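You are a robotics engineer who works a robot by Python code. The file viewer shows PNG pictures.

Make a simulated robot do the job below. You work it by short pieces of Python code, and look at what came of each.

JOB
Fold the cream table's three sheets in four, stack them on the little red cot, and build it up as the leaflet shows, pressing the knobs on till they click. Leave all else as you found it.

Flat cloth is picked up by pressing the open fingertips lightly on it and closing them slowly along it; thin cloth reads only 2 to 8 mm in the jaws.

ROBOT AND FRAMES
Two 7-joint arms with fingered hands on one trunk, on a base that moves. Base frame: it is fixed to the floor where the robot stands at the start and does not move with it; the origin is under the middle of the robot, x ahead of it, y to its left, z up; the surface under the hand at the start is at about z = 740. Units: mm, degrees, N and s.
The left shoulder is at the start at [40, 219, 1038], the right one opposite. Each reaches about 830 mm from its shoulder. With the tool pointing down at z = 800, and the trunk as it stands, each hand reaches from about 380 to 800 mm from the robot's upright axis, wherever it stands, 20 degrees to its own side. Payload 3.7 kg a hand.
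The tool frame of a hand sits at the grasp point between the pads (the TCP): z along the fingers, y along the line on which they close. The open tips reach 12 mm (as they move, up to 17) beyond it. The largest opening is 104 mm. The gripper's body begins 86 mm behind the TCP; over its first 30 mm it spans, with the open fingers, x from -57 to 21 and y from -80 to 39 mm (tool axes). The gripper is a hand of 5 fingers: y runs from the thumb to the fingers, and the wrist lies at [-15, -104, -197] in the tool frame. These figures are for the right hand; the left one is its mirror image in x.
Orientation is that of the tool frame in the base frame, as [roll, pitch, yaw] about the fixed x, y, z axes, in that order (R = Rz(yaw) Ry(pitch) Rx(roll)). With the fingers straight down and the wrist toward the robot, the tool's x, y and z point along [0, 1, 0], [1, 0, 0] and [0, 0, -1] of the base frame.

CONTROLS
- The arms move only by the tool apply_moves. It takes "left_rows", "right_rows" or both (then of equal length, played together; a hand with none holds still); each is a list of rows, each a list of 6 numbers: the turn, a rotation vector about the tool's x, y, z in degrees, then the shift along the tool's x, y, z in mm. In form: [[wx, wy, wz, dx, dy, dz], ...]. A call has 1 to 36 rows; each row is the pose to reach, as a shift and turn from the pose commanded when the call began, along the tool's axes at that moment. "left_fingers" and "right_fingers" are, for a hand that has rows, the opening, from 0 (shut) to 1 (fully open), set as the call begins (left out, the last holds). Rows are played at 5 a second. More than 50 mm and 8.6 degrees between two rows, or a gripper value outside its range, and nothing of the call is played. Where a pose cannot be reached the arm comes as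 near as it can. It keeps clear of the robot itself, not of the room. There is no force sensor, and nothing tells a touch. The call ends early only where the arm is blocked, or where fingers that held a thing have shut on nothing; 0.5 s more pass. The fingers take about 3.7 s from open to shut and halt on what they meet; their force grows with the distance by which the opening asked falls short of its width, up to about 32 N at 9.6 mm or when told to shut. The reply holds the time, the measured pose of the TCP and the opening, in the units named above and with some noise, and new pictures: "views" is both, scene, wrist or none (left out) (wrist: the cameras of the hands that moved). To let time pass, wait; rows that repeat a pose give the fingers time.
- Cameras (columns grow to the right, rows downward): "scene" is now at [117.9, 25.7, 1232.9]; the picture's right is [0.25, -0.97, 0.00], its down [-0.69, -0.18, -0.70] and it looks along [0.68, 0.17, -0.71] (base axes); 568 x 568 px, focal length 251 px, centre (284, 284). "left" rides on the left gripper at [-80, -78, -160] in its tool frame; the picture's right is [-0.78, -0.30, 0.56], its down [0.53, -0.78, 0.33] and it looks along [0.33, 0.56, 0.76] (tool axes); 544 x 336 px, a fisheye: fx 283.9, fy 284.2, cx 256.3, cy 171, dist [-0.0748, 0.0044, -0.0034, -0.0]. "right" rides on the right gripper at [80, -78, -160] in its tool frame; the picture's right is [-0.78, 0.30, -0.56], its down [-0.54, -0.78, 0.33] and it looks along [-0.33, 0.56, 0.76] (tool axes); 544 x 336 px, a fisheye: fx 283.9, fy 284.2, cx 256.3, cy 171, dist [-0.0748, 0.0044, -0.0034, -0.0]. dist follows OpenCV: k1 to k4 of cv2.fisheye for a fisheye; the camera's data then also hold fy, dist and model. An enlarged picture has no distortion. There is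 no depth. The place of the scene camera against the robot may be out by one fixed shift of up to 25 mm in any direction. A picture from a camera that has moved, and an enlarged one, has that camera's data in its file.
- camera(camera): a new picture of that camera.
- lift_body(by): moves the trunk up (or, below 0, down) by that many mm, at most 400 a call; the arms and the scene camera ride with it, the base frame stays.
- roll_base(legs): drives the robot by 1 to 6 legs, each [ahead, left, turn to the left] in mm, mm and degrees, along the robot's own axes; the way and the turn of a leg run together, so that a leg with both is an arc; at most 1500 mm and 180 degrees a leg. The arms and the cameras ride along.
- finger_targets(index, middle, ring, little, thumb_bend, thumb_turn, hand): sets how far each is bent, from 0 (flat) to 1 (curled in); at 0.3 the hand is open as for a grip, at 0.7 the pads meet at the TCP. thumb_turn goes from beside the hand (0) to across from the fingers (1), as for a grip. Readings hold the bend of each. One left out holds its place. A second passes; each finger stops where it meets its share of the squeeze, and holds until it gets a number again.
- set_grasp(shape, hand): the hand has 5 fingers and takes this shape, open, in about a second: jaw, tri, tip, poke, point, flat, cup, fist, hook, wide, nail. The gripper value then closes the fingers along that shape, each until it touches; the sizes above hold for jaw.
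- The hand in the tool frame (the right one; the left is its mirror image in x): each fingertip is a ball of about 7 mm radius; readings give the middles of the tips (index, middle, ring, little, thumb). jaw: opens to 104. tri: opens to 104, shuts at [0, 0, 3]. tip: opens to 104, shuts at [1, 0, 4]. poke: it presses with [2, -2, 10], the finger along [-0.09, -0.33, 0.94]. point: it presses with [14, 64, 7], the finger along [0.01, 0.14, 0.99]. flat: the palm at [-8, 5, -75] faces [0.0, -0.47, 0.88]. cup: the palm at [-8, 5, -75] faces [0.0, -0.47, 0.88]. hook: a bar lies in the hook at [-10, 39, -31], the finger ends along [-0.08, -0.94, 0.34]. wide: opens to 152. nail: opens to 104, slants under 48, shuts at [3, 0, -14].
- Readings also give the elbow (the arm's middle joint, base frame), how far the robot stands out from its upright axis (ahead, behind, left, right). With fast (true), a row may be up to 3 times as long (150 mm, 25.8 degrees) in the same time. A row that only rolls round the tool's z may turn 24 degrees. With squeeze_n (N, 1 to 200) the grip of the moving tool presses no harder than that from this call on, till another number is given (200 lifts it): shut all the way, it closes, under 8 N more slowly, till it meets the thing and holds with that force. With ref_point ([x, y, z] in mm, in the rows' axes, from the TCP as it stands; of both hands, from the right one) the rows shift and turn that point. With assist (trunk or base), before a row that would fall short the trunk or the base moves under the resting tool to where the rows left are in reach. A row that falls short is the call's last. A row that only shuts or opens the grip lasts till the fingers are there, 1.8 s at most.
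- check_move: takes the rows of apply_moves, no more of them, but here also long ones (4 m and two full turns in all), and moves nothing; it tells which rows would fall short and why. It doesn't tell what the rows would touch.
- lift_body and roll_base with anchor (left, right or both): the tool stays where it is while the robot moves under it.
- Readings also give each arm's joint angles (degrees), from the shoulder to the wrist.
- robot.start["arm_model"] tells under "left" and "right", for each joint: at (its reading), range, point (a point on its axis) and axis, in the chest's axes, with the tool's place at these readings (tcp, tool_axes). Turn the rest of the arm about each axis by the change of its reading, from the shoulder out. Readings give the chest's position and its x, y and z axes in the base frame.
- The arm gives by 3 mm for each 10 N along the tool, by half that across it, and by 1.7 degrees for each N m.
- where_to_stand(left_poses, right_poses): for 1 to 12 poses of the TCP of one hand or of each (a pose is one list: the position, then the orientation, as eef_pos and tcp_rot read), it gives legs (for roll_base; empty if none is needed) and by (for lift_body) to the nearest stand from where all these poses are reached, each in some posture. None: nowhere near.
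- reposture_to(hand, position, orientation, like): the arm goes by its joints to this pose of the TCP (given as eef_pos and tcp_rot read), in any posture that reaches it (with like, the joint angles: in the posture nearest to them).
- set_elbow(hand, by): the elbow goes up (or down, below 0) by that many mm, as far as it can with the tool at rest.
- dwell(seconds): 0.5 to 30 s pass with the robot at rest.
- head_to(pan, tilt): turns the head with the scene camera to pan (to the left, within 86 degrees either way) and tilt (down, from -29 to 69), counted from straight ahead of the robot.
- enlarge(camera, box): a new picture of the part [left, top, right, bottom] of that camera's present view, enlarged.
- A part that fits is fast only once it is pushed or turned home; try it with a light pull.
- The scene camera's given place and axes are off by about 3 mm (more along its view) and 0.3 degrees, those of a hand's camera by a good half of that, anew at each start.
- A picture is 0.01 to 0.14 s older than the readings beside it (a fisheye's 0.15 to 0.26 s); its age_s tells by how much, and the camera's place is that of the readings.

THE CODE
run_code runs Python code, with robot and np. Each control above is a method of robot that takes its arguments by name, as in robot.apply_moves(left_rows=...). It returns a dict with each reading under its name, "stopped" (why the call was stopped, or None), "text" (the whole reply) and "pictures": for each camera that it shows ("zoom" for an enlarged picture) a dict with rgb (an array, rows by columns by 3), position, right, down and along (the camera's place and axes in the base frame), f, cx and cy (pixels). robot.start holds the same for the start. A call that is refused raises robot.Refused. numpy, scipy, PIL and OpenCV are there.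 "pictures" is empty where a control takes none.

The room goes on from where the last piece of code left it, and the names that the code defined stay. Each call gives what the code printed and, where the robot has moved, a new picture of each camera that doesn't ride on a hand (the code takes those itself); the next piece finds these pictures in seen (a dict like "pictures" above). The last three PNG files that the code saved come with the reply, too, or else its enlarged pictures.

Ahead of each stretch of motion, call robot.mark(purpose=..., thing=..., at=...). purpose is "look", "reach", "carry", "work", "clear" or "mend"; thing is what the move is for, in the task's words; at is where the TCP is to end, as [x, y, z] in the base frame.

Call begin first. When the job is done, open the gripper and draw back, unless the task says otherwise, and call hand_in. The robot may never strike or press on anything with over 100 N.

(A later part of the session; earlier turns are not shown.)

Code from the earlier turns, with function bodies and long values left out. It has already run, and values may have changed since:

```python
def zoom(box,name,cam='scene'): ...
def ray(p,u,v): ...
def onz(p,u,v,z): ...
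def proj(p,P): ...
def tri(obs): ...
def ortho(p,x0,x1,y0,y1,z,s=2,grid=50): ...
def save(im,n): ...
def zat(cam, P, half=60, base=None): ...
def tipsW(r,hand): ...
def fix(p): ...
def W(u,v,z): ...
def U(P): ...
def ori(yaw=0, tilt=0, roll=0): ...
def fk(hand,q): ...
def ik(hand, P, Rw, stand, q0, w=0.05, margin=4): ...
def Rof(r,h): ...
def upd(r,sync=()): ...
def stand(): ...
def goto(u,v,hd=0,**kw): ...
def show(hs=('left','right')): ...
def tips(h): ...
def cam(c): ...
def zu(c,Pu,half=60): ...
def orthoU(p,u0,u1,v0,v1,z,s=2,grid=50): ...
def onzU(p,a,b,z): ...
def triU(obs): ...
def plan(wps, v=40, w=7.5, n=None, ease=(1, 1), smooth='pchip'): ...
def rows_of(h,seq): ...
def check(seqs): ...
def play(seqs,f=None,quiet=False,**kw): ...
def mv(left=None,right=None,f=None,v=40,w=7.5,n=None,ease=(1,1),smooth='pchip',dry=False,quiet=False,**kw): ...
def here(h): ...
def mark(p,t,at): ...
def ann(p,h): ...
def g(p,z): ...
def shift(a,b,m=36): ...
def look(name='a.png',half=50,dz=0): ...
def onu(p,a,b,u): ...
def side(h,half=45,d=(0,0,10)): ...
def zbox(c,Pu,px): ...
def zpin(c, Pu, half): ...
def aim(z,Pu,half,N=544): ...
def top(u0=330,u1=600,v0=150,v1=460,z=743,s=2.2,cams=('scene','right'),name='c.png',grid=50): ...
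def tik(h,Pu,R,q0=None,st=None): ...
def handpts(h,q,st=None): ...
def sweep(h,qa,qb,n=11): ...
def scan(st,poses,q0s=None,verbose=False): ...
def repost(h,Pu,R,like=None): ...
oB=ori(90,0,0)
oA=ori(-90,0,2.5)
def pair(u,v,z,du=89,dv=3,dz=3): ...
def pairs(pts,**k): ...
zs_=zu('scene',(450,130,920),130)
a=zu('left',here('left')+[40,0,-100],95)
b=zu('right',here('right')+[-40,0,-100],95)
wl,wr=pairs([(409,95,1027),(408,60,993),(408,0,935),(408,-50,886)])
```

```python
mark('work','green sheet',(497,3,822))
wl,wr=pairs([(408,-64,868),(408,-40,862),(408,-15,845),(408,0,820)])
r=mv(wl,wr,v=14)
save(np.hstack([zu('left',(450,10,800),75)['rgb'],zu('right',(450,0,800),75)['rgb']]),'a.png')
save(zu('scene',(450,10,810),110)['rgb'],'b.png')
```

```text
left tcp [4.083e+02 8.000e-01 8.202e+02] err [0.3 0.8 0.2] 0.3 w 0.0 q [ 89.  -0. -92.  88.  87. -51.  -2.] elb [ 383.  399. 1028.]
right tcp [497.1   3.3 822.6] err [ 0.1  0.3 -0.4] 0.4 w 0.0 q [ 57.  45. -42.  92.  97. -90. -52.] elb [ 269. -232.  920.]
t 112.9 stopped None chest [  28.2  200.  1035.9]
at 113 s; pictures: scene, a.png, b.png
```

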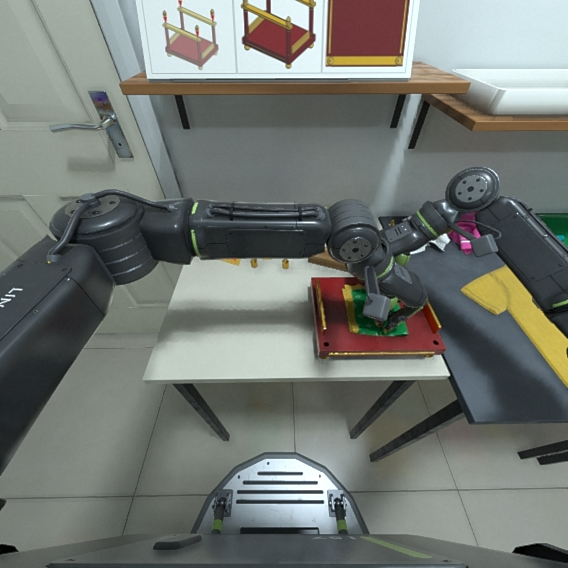

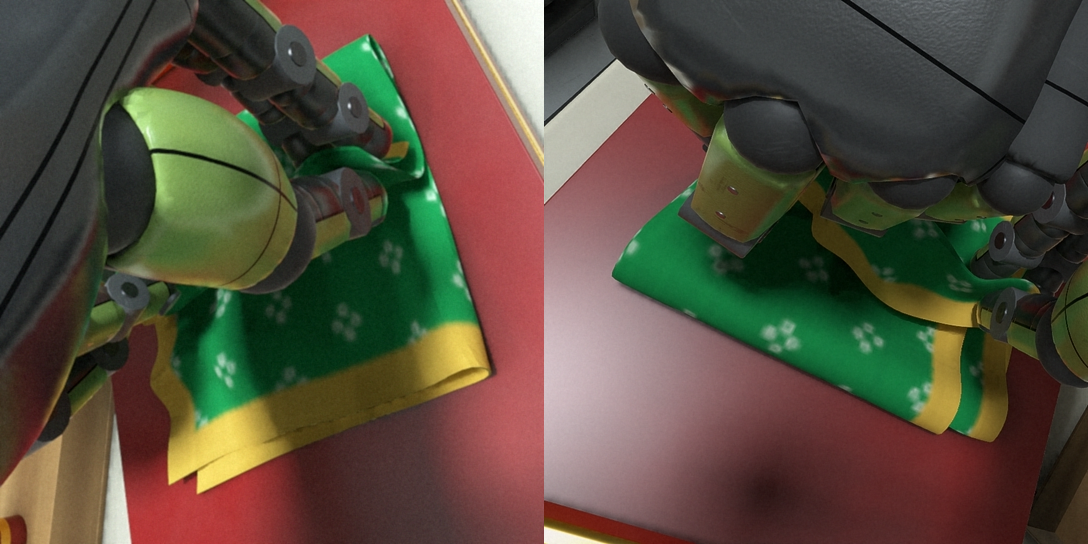

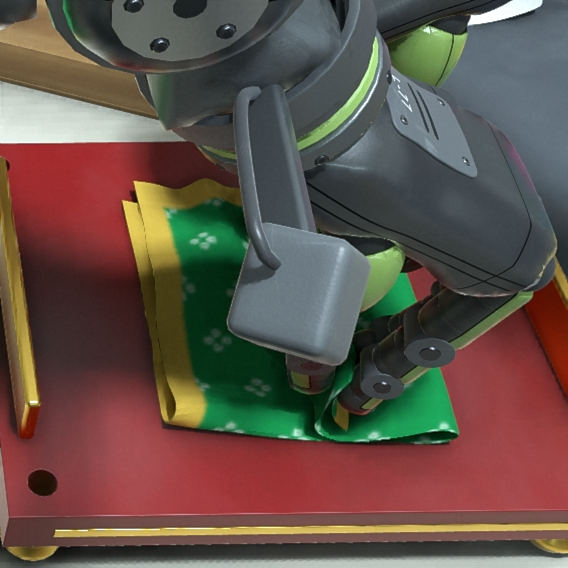

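```python
mark('clear','green sheet',(502,60,835))
wl,wr=pairs([(413,4,818)])
r=mv(wl,wr,n=1,quiet=True)
wl,wr=pairs([(413,22,818),(413,55,822)])
r=mv(wl,wr,v=7,f=30)
save(np.hstack([zu('left',(450,10,800),75)['rgb'],zu('right',(450,0,800),75)['rgb']]),'a.png')
save(zu('scene',(450,10,810),110)['rgb'],'b.png')
```

```text
left tcp [413.3  55.2 821.7] err [ 0.3  0.2 -0.3] 0.3 w 30.8 q [ 89.   9. -92.  96.  88. -51.  -3.] elb [ 383.  452. 1033.]
right tcp [501.6  58.3 823.8] err [-0.4  0.3 -1.2] 0.1 w 30.6 q [ 59.  39. -46.  93.  93. -88. -45.] elb [ 292. -205.  917.]
t 116.2 stopped None chest [  28.4  200.3 1037. ]
at 116 s; pictures: scene, a.png, b.png
```

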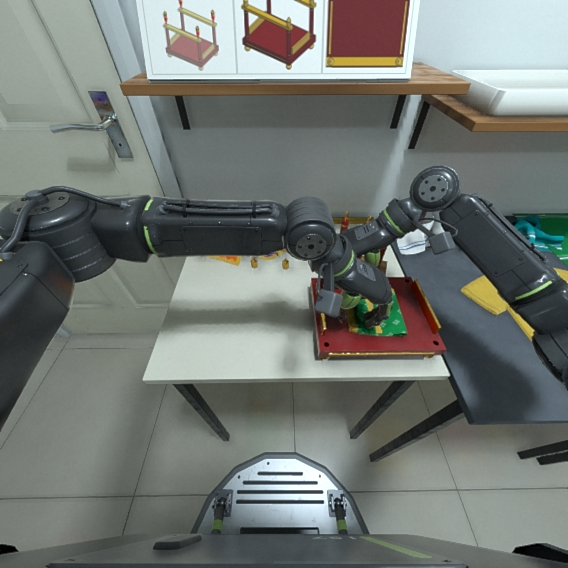

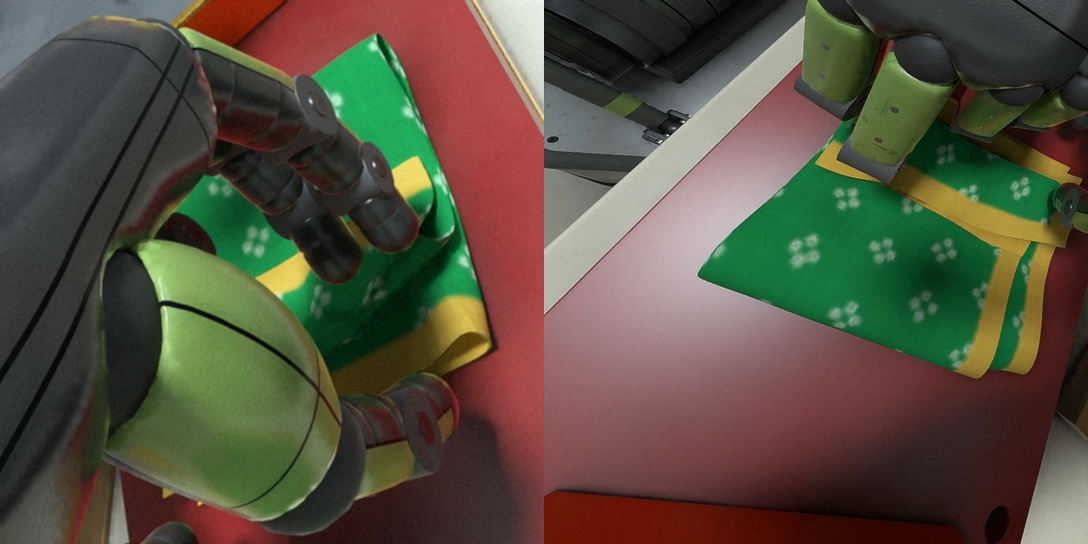

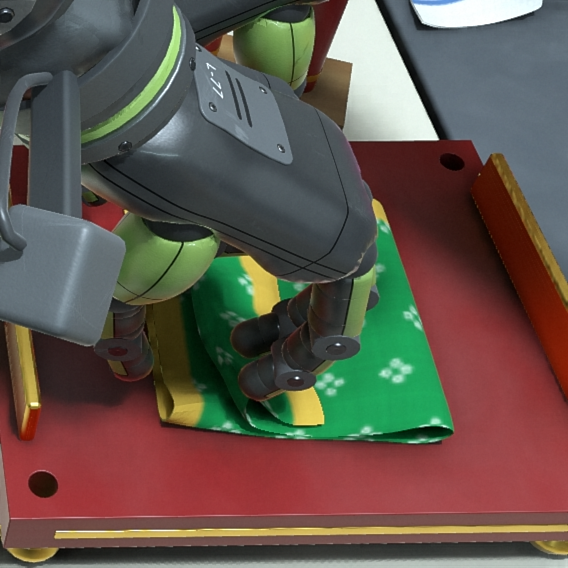

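```python
a=zu('left',(420,10,800),50); s_=zu('scene',(440,10,800),70); b=zu('right',(480,10,800),55)
save(a['rgb'],'a.png'); save(s_['rgb'],'b.png'); save(b['rgb'],'c.png')
for h in('left','right'): print(tips(h)[[0,1,4]].round(1))
```

```text
[[404.7  32.6 817. ]
 [422.8  32.  818.6]
 [413.   78.5 818.5]]
[[492.3  80.2 819.8]
 [510.1  80.8 819.6]
 [501.2  35.8 820.8]]
at 116 s; pictures: a.png, b.png, c.png
```

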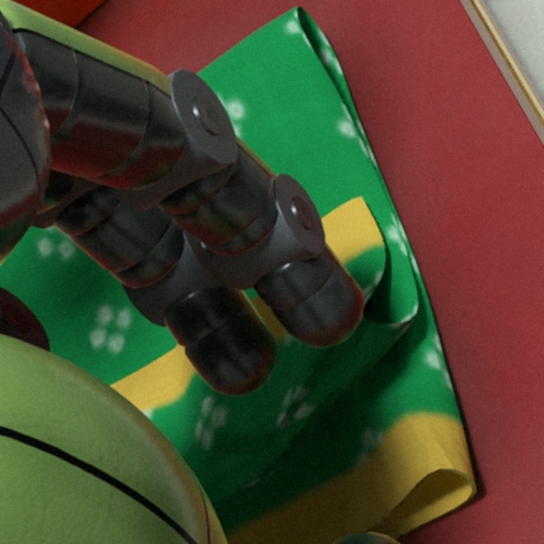

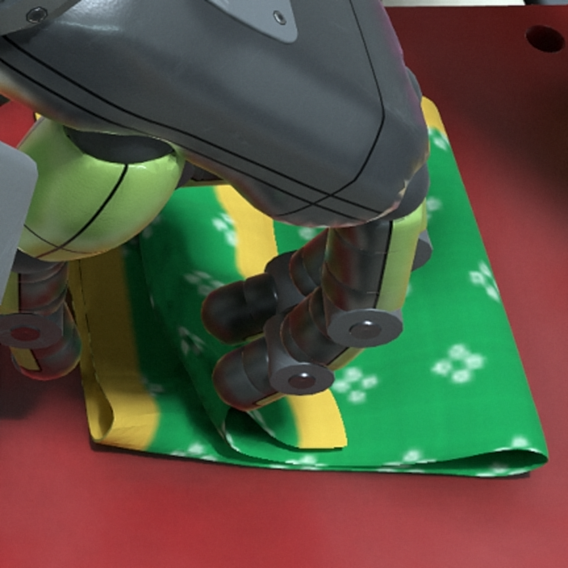

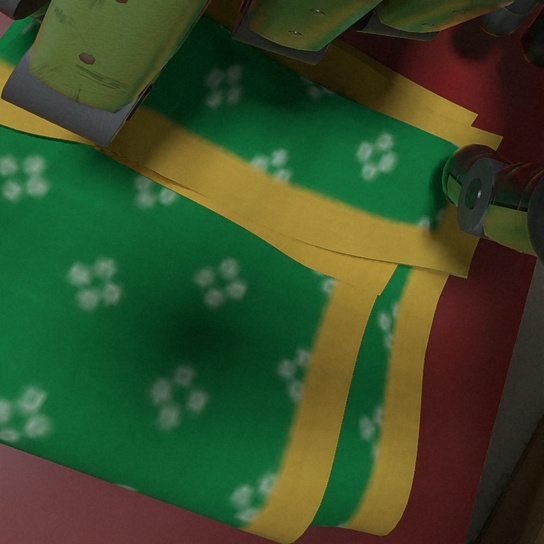

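```python
print('tail corner',triU([(a,361,197),(s_,346,445)]))
print('crease corner',triU([(a,298,8),(s_,547,457)]))
print('end corner',triU([(a,474,492),(s_,94,443)]))
print('loop',triU([(a,417,312),(s_,226,440)]))
for ab in [(466,277),(378,295),(150,165),(395,530),(295,540),(502,137),(455,140)]: print(ab,onzU(b,*ab,796).round(1))
top(370,550,-80,90,z=796,s=3.4,cams=('left','right'),grid=10,name='c.png')
```

```text
tail corner (array([403.4,  -1.3, 784.2]), [0.7, 0.7])
crease corner (array([397. , -47.5, 789.6]), [1.0, 1.0])
end corner (array([412. ,  57.7, 770.1]), [0.3, 0.3])
loop (array([398.8,  32.2, 793.7]), [0.4, 0.4])
(466, 277) [523.1  16.4 796. ]
(378, 295) [500.2   3.2 796. ]
(150, 165) [434.8   8.6 796. ]
(395, 530) [526.4 -40.8 796. ]
(295, 540) [503.3 -47.6 796. ]
(502, 137) [519.6  57.6 796. ]
(455, 140) [505.   49.4 796. ]
at 116 s; pictures: c.png
```

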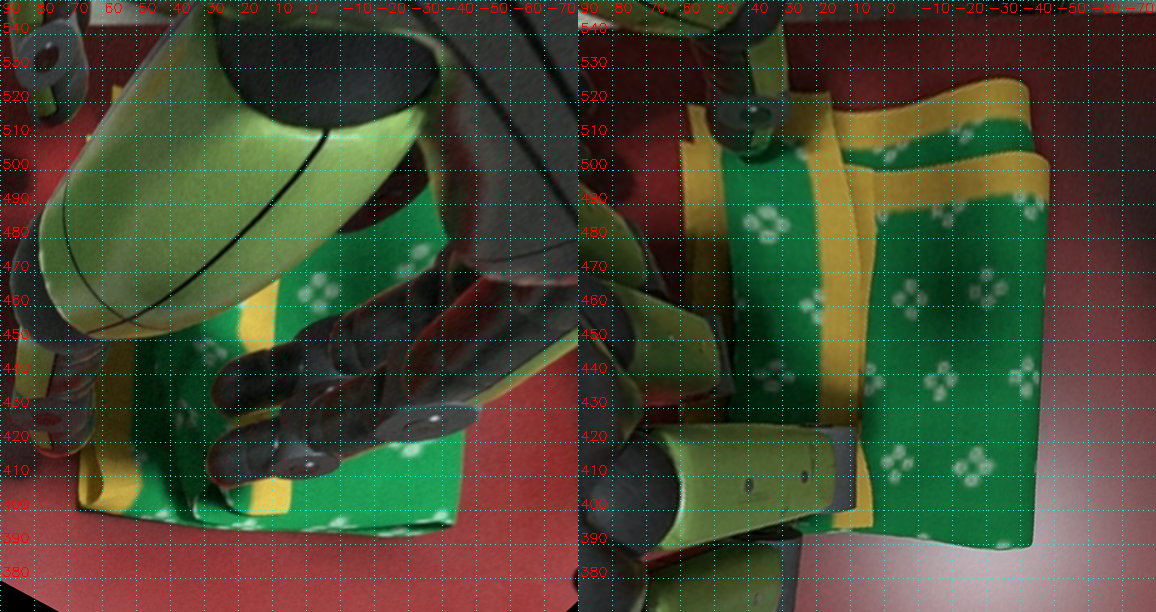

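```python
mark('mend','green sheet',(497,42,808))
r=mv([((412,38,816),oA),((412,36,804.5),oA)],[((500,45,819),oB),((500,43,807.5),oB)],v=10)
for h in('left','right'): print(tips(h)[[0,1,4]].round(1))
r=mv([((412,36,804.5),oA)],[((500,43,807.5),oB)],n=1,f=0)
for h in('left','right'): print(tips(h)[[0,1,4]].round(1))
save(np.hstack([zu('left',(430,30,800),55)['rgb'],zu('right',(480,30,800),55)['rgb']]),'a.png')
save(zu('scene',(450,10,810),110)['rgb'],'b.png')
```

```text
left tcp [412.2  36.5 804.8] err [0.2 0.5 0.3] 0.3 w 30.8 q [ 88.   6. -93.  93.  86. -50.  -2.] elb [ 384.  433. 1023.]
right tcp [499.4  43.2 807.5] err [-0.6  0.2  0. ] 0.1 w 30.6 q [ 57.  41. -45.  93.  93. -87. -48.] elb [ 282. -214.  911.]
t 117.6 stopped None chest [  28.3  200.2 1036.9]
[[403.6  13.9 800.1]
 [421.8  13.3 801.7]
 [411.9  59.8 801.6]]
[[490.1  65.1 803.5]
 [507.9  65.7 803.2]
 [498.9  20.7 804.5]]
left tcp [412.2  36.3 805.3] err [0.2 0.3 0.8] 0.3 w 0.0 q [ 88.   6. -93.  93.  86. -50.  -2.] elb [ 384.  433. 1023.]
right tcp [499.4  43.3 807.6] err [-0.6  0.3  0.1] 0.1 w 0.0 q [ 57.  41. -45.  93.  93. -87. -48.] elb [ 282. -214.  911.]
t 120.1 stopped None chest [  28.3  200.2 1036.9]
[[402.5  35.  801.2]
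 [420.9  31.6 799.9]
 [413.9  45.2 800.6]]
[[490.7  44.1 803.2]
 [510.7  43.6 803.8]
 [500.3  39.4 804.3]]
at 121 s; pictures: scene, a.png, b.png
```

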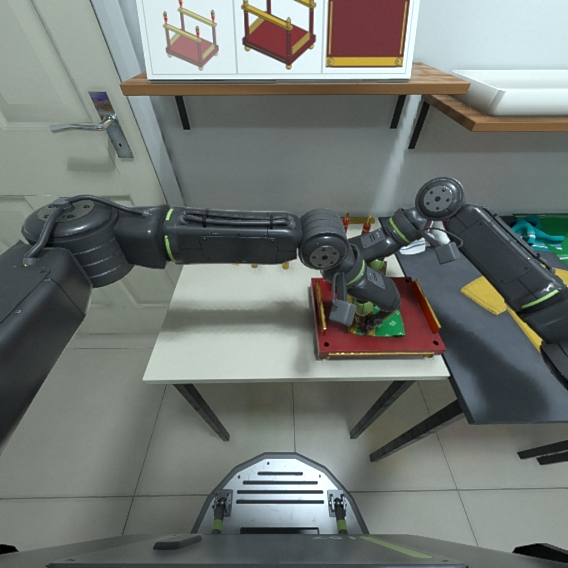

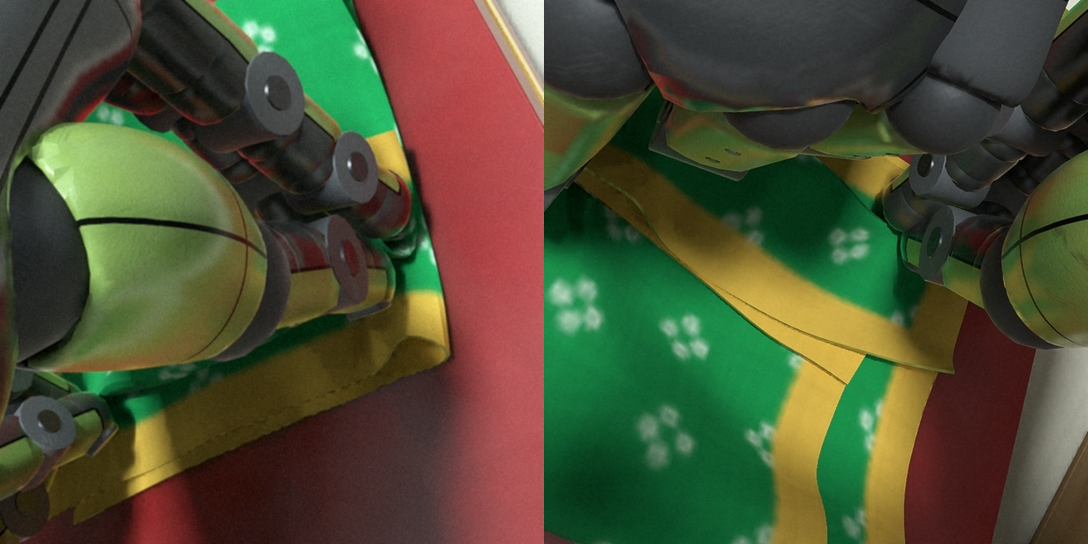

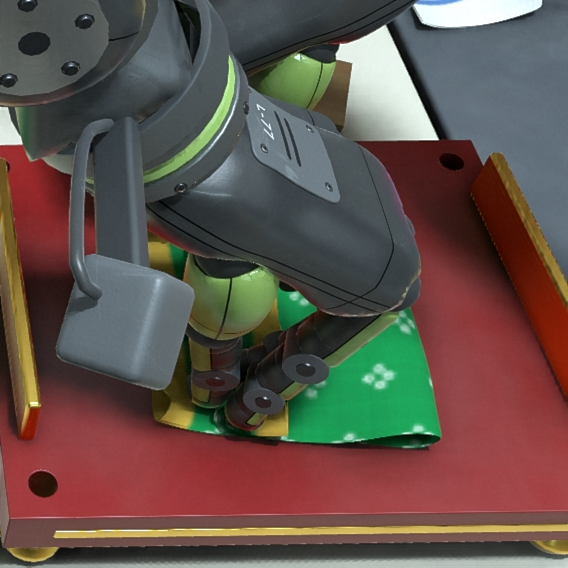

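```python
mark('mend','green sheet',(499,-40,868))
r=mv([((412,28,822),oA),((410,-10,858),oA),((409,-52,862),oA)],[((500,35,825),oB),((500,-4,862),oB),((499,-46,868),oB)],v=14)
save(np.hstack([zu('left',(450,0,810),85)['rgb'],zu('right',(450,-20,810),85)['rgb']]),'a.png')
save(zu('scene',(450,10,810),110)['rgb'],'b.png')
top(360,560,-110,130,z=789,s=2.6,cams=('scene','left'),grid=20,name='c.png')
```

```text
left tcp [409.3 -51.6 862.1] err [0.3 0.4 0.1] 0.3 w 0.0 q [ 92. -10. -87.  76.  91. -56.  -4.] elb [ 375.  345. 1048.]
right tcp [498.9 -46.  867. ] err [-0.1 -0.  -1. ] 0.0 w 0.0 q [ 61.  49. -39.  88. 101. -97. -54.] elb [ 264. -248.  945.]
t 124.0 stopped None chest [  28.1  199.2 1036.8]
at 125 s; pictures: scene, a.png, b.png, c.png
```

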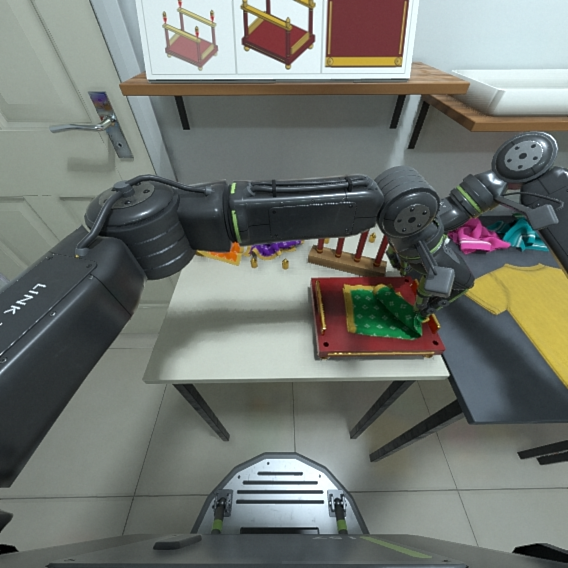

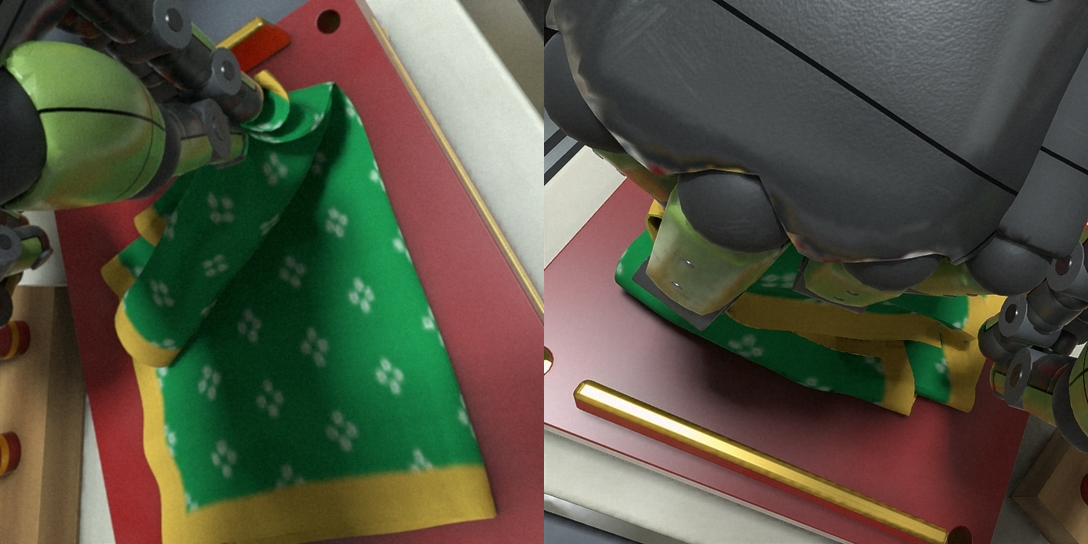

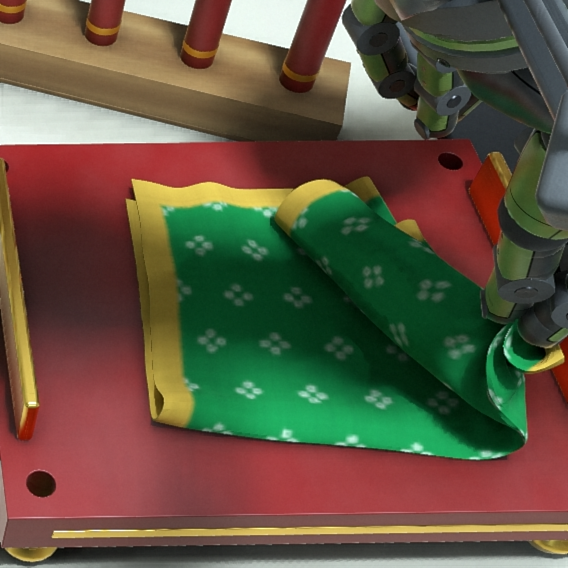

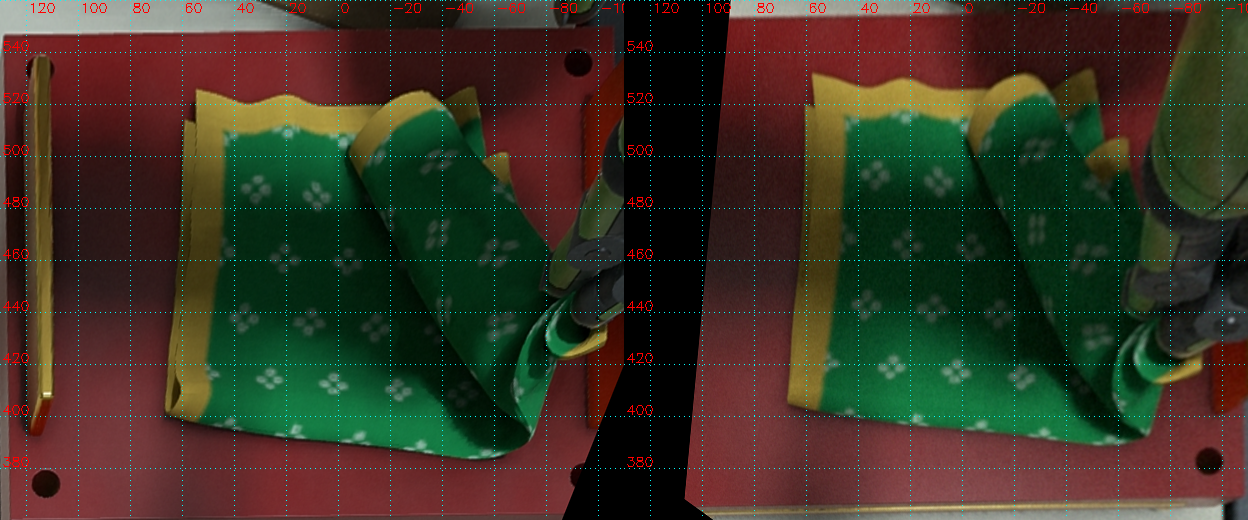

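```python
b=zu('right',(495,-35,805),45); a=zu('left',(495,-25,805),55); s_=zu('scene',(495,-25,805),55)
save(b['rgb'],'a.png'); save(a['rgb'],'b.png'); save(s_['rgb'],'c.png')
print(U(b['position']),U(a['position']),U(s_['position']))
```

```text
[ 419.27133872 -123.60903903 1026.4       ] [ 322.68204366   23.87003772 1019.3       ] [ 143.02050721  190.93913541 1217.7295687 ]
at 128 s; pictures: a.png, b.png, c.png
```

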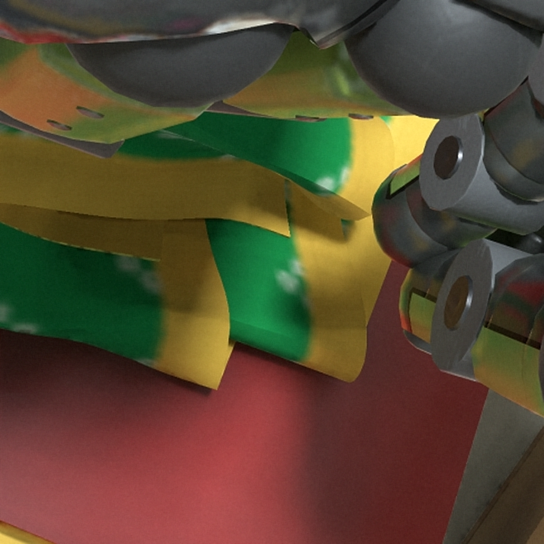

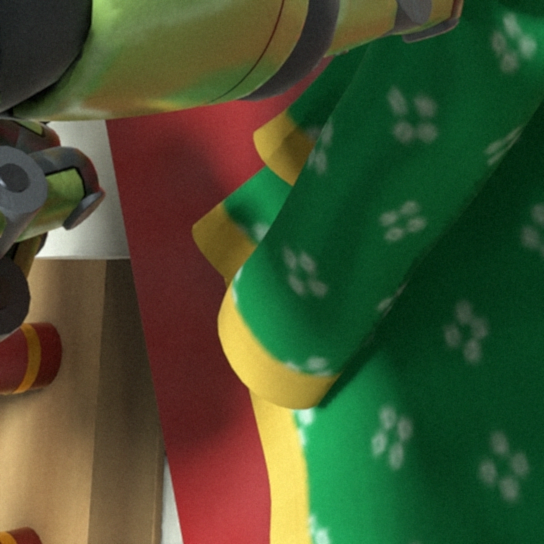

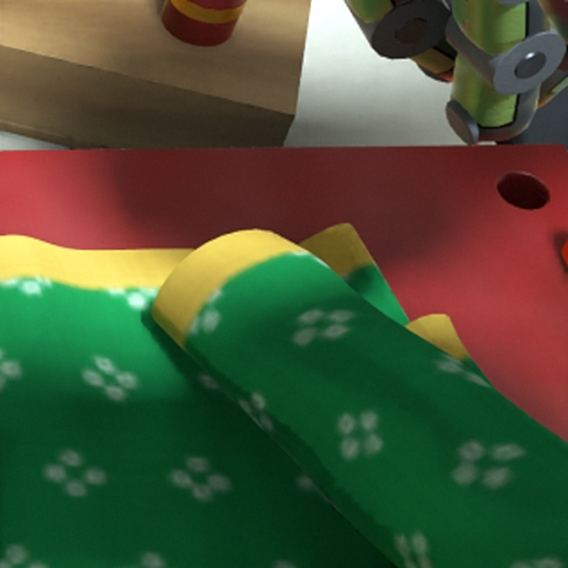

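```python
mark('mend','green sheet',(409,18,808))
r=mv([((409,-20,852),oA),((409,10,822),oA),((409,18,808),oA)],[((505,-30,862),oB),((505,-20,850),oB),((505,-20,845),oB)],v=14,f={'right':12},quiet=True)
r=mv([((409,18,808),oA)],None,n=1,f=14,quiet=True)
r=mv([((409,15,820),oA),((409,-15,835),oA)],None,v=14)
save(np.hstack([zu('left',(450,0,810),85)['rgb'],zu('right',(450,-20,810),85)['rgb']]),'a.png')
save(zu('scene',(450,10,810),110)['rgb'],'b.png')
top(370,550,-80,90,z=796,s=3.4,cams=('scene','right'),grid=10,name='c.png')
```

```text
left tcp [409.3 -15.1 835. ] err [ 0.3 -0.1  0. ] 0.2 w 14.5 q [ 89.  -3. -90.  84.  88. -53.  -3.] elb [ 382.  383. 1033.]
t 132.6 stopped None chest [  28.2  199.4 1036.5]
at 133 s; pictures: scene, a.png, b.png, c.png
```

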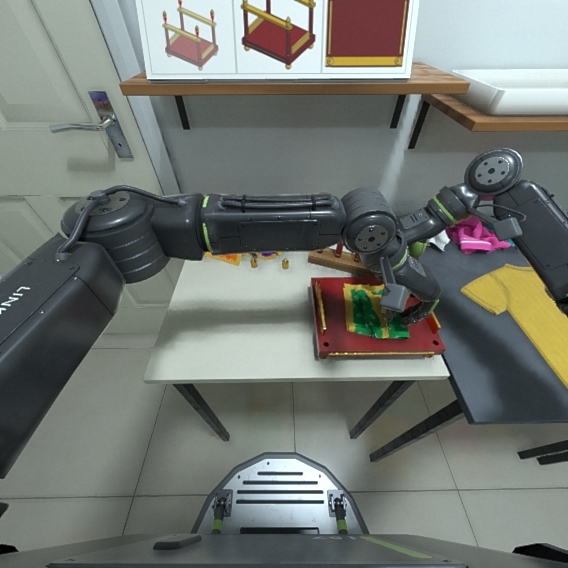

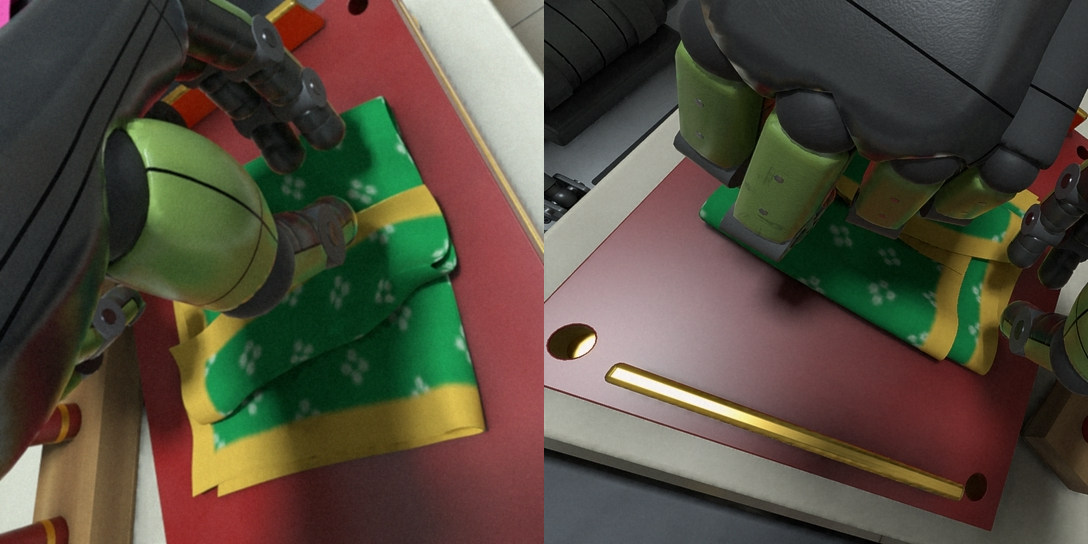

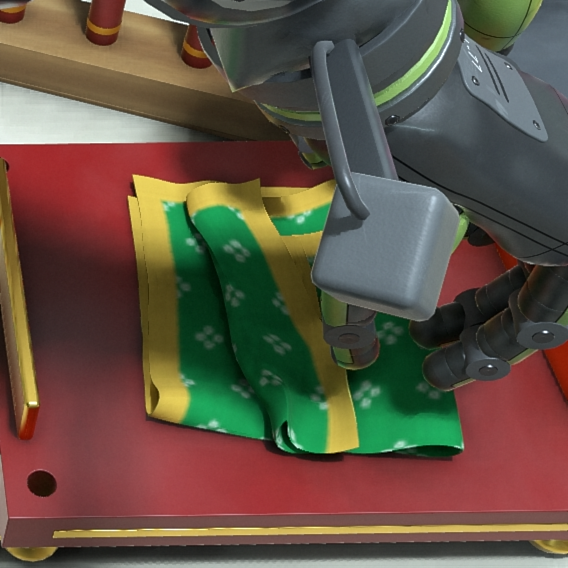

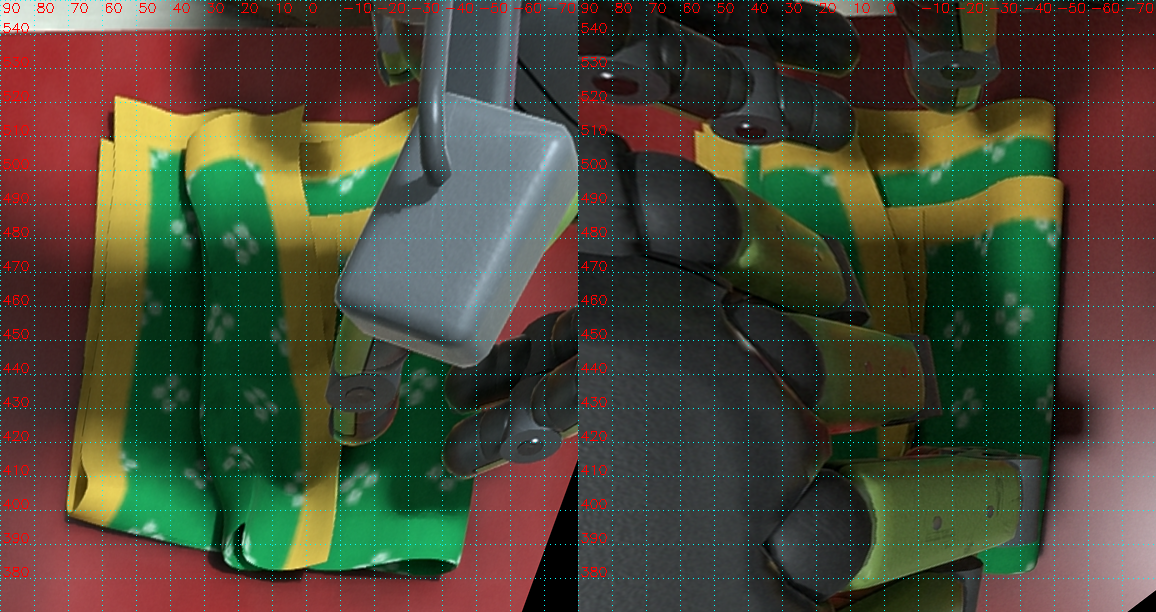

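```python
mark('mend','green sheet',(490,26,801))
r=mv([((403,-12,818),oA),((403,-12,797.5),oA)],[((492,-7,825),oB),((491,-7,800.7),oB)],v=14)
for h in('left','right'): print(tips(h)[[0,1,4]].round(1))
r=mv([((403,20,797.5),oA)],[((491,25,800.7),oB)],n=11,ease=(0,0),f=76)
for h in('left','right'): print(tips(h)[[0,1,4]].round(1))
save(np.hstack([zu('left',(450,20,800),85)['rgb'],zu('right',(450,0,800),85)['rgb']]),'a.png')
save(zu('scene',(450,10,810),110)['rgb'],'b.png')
```

```text
left tcp [402.6 -11.4 800.3] err [-0.4  0.6  2.8] 0.1 w 14.5 q [ 87.  -2. -93.  86.  85. -50.  -2.] elb [ 382.  385. 1017.]
right tcp [490.5  -6.  802.6] err [-0.5  1.   1.9] 0.2 w 13.3 q [ 53.  46. -41.  93.  96. -88. -54.] elb [ 256. -239.  912.]
t 134.3 stopped None chest [  27.2  200.3 1036.8]
[[393.9 -25.3 795.3]
 [410.7 -25.5 796.9]
 [402.1   4.1 797.3]]
[[481.2   6.4 798.6]
 [499.9   6.6 798.4]
 [490.4 -19.3 799.6]]
left tcp [403.   19.8 798.9] err [ 0.  -0.2  1.4] 0.2 w 51.3 q [ 87.   3. -94.  92.  85. -49.  -1.] elb [ 384.  418. 1019.]
right tcp [491.1  25.4 801.2] err [0.1 0.4 0.5] 0.1 w 53.6 q [ 55.  44. -44.  94.  94. -86. -50.] elb [ 269. -226.  911.]
t 137.0 stopped None chest [  27.6  200.1 1037. ]
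[[394.7 -10.4 795. ]
 [411.8 -13.4 796.6]
 [403.8  54.4 796.5]]
[[483.4  58.  796.9]
 [499.9  59.2 797.1]
 [490.8  -9.4 798.4]]
at 137 s; pictures: scene, a.png, b.png
```

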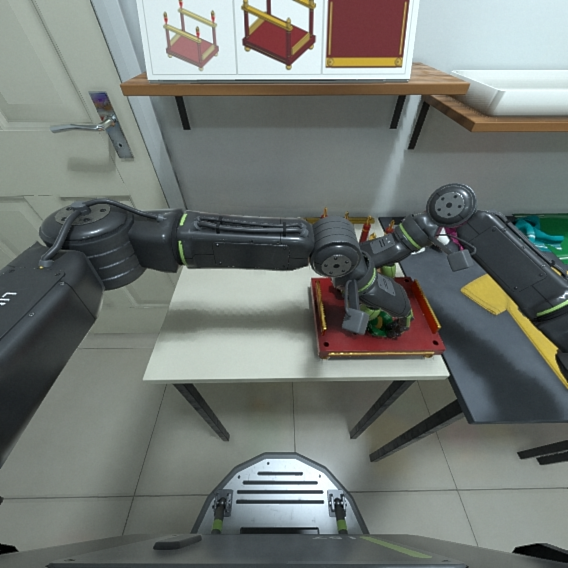

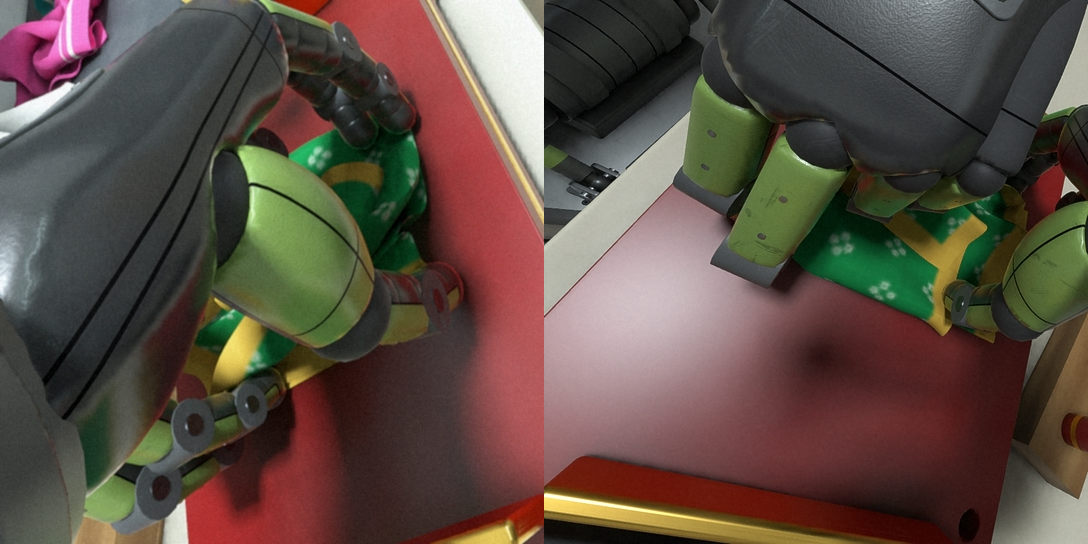

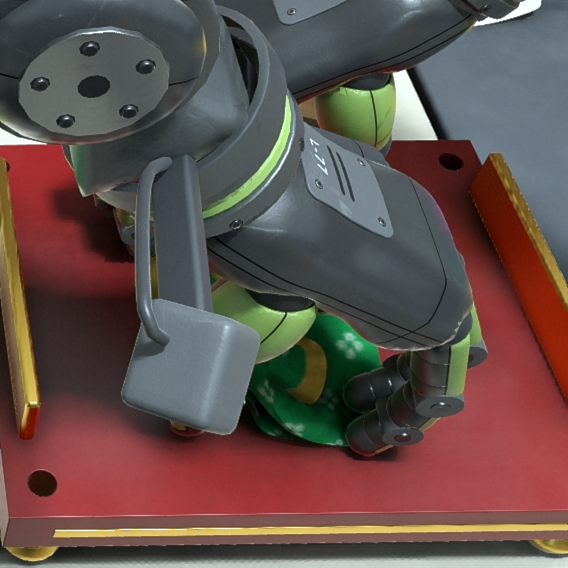

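```python
mark('mend','green sheet',(410,150,880))
r=mv([((403,20,830),oA),((400,150,885),oA)],[((491,25,833),oB),((500,-20,885),oB)],v=25,f=46)
save(np.hstack([zu('left',(450,20,800),85)['rgb'],zu('right',(450,20,800),85)['rgb']]),'a.png')
save(zu('scene',(450,10,810),110)['rgb'],'b.png')
top(370,550,-80,90,z=796,s=3.4,cams=('scene','right'),grid=10,name='c.png')
```

```text
STOPPED stopped in row 4 (right hand): the held thing left the tool; the commanded pose is now the measured one ['left', 'right']
clock: 138.1
left_eef_pos: [395.7, 78.2, 851.5]
left_tcp_rot: [-179.9, -2.5, 6.5]
left_gripper_width: 41.4
left_shape: tri
left_bend: [0.52, 0.52, 0.96, 0.97, 0.54, 1.0]
left_fingertips: [[-8.4, 30.2, 3.5], [8.6, 30.6, 3.4], [24.0, -7.7, -57.3], [36.7, -8.2, -62.4], [-0.1, -30.1, 2.3]]
left_joint angles: [91.3, 5.4, -89.0, 94.8, 89.3, -53.9, -0.8]
left_elbow: [332.1, 470.9, 1045.0]
right_eef_pos: [485.7, 77.6, 852.3]
right_tcp_rot: [-180.0, 0.1, -173.4]
right_gripper_width: 44.4
right_shape: tri
right_bend: [0.53, 0.53, 0.96, 0.96, 0.53, 1.0]
right_fingertips: [[7.8, 29.2, 4.7], [-8.5, 30.6, 4.5], [-25.1, -7.1, -55.7], [-37.3, -8.8, -61.8], [-0.2, -30.4, 3.5]]
right_joint angles: [60.0, 43.7, -42.5, 94.6, 97.3, -91.1, -46.3]
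right_elbow: [304.1, -194.0, 930.9]
left joints allow a turn about the tool's z of: [80.0, -120.0]
right joints allow a turn about the tool's z of: [100.0, -130.0]
trunk travel left (down, up): [-275.0, 197.0]
robot x, y, heading: [3.3, 203.8, 6.6]
stands out: [530.0, 410.0, 280.0, 510.0]
chest position: [4.8, 202.4, 1036.9]
chest axes: [[0.9936, 0.1127, -0.0018], [-0.1127, 0.9936, 0.0011], [0.0019, -0.0009, 1.0]]
head pan, tilt: [0.1, 48.1]
stopped in row 4 (right hand): the held thing left the tool; the commanded pose is now the measured one
left tcp [402.1  32.2 851.5] err [   2.1 -117.8  -33.5] 0.1 w 41.4 q [ 91.   5. -89.  95.  89. -54.  -1.] elb [ 384.  430. 1045.]
right tcp [491.4  21.3 852.3] err [ -8.6  41.3 -32.7] 0.1 w 44.4 q [ 60.  44. -42.  95.  97. -91. -46.] elb [ 280. -228.  931.]
t 138.1 stopped stopped in row 4 (right hand): the held thing left the tool; the commanded pose is now the measured one chest [  28.   200.5 1036.9]
Traceback (most recent call last):
  File "code59", line 2, in <module>
    r=mv([((403,20,830),oA),((400,150,885),oA)],[((491,25,833),oB),((500,-20,885),oB)],v=25,f=46)
  File "code12", line 53, in mv
    return play(seqs,f,quiet,**kw)
  File "code12", line 46, in play
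    print('STOPPED',r['stopped'],bad); print(r['text']); show(tuple(seqs)); upd(r,tuple(seqs)); raise RuntimeError('stopped')
                                                                                                ^^^^^^^^^^^^^^^^^^^^^^^^^^^^^
RuntimeError: stopped
at 138 s; pictures: scene
```

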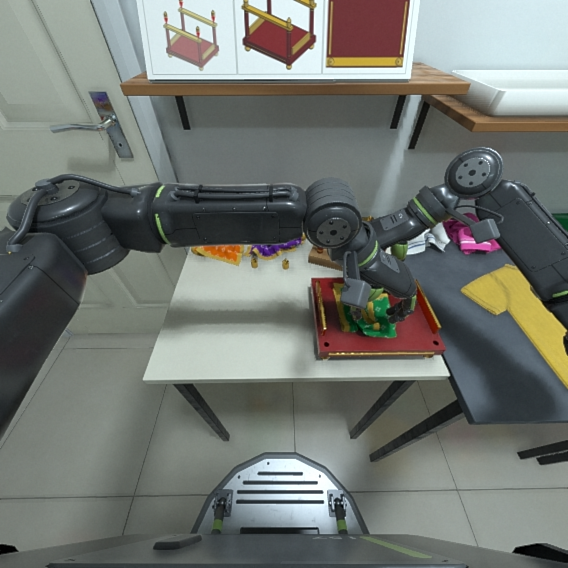

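```python
save(np.hstack([zu('left',(450,20,800),85)['rgb'],zu('right',(450,20,800),85)['rgb']]),'a.png')
save(zu('scene',(450,10,810),110)['rgb'],'b.png')
top(370,550,-80,90,z=796,s=3.4,cams=('scene','right'),grid=10,name='c.png')
```

```text
at 138 s; pictures: a.png, b.png, c.png
```

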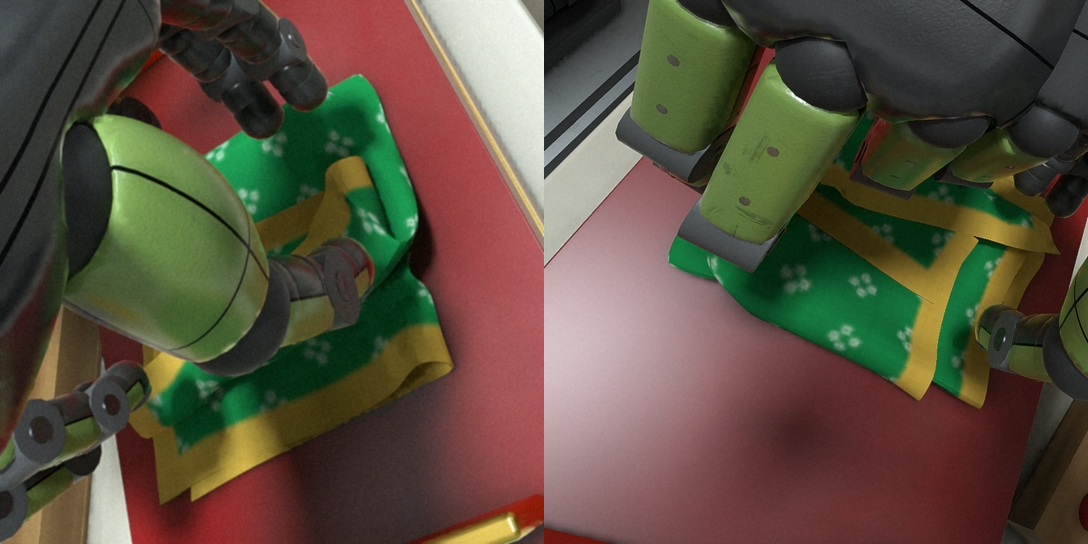

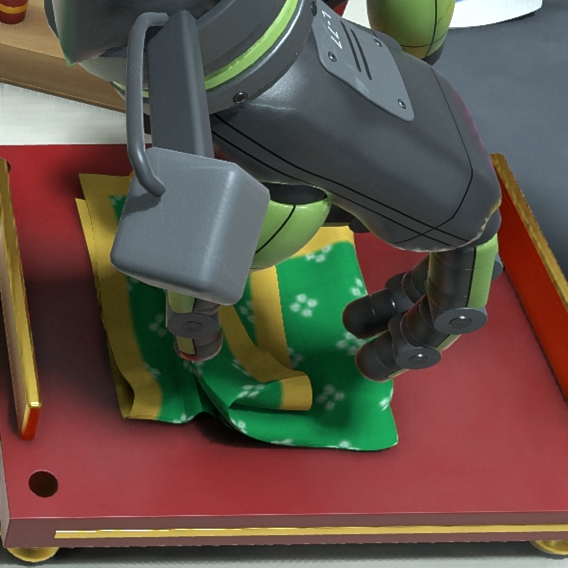

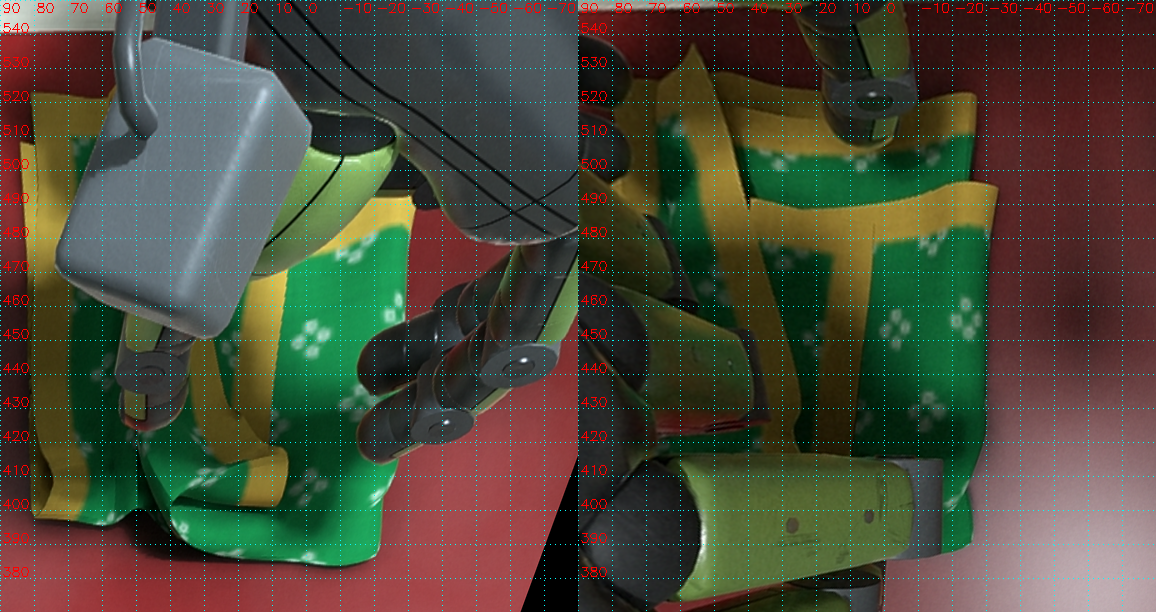

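```python
mark('mend','green sheet',(484,-19,801))
r=mv([((396,-10,825),oA),((395,-13,808),oA)],[((486,-15,828),oB),((484,-19,811),oB)],v=10,f={'left':21,'right':24},squeeze_n=9)
for h in('left','right'): print(tips(h)[[0,1,4]].round(1))
save(np.hstack([zu('left',(400,-10,800),45)['rgb'],zu('right',(484,-15,800),45)['rgb']]),'a.png')
top(370,550,-80,90,z=793,s=3.4,cams=('left','right'),grid=10,name='c.png')
```

```text
left tcp [395.1 -13.4 807.5] err [ 0.1 -0.4 -0.5] 0.2 w 18.2 q [ 87.  -3. -92.  88.  84. -51.   0.] elb [ 382.  385. 1020.]
right tcp [484.  -19.5 810.5] err [-0.  -0.5 -0.5] 0.1 w 22.8 q [ 53.  49. -41.  94.  98. -89. -54.] elb [ 248. -249.  919.]
t 140.5 stopped None chest [  28.1  199.6 1036.8]
[[388.1 -30.5 802.5]
 [404.1 -30.5 803.8]
 [395.2   5.2 804.8]]
[[ 4.759e+02 -0.000e+00  8.070e+02]
 [ 4.929e+02 -8.000e-01  8.065e+02]
 [ 4.843e+02 -3.930e+01  8.075e+02]]
at 140 s; pictures: scene, a.png, c.png
```

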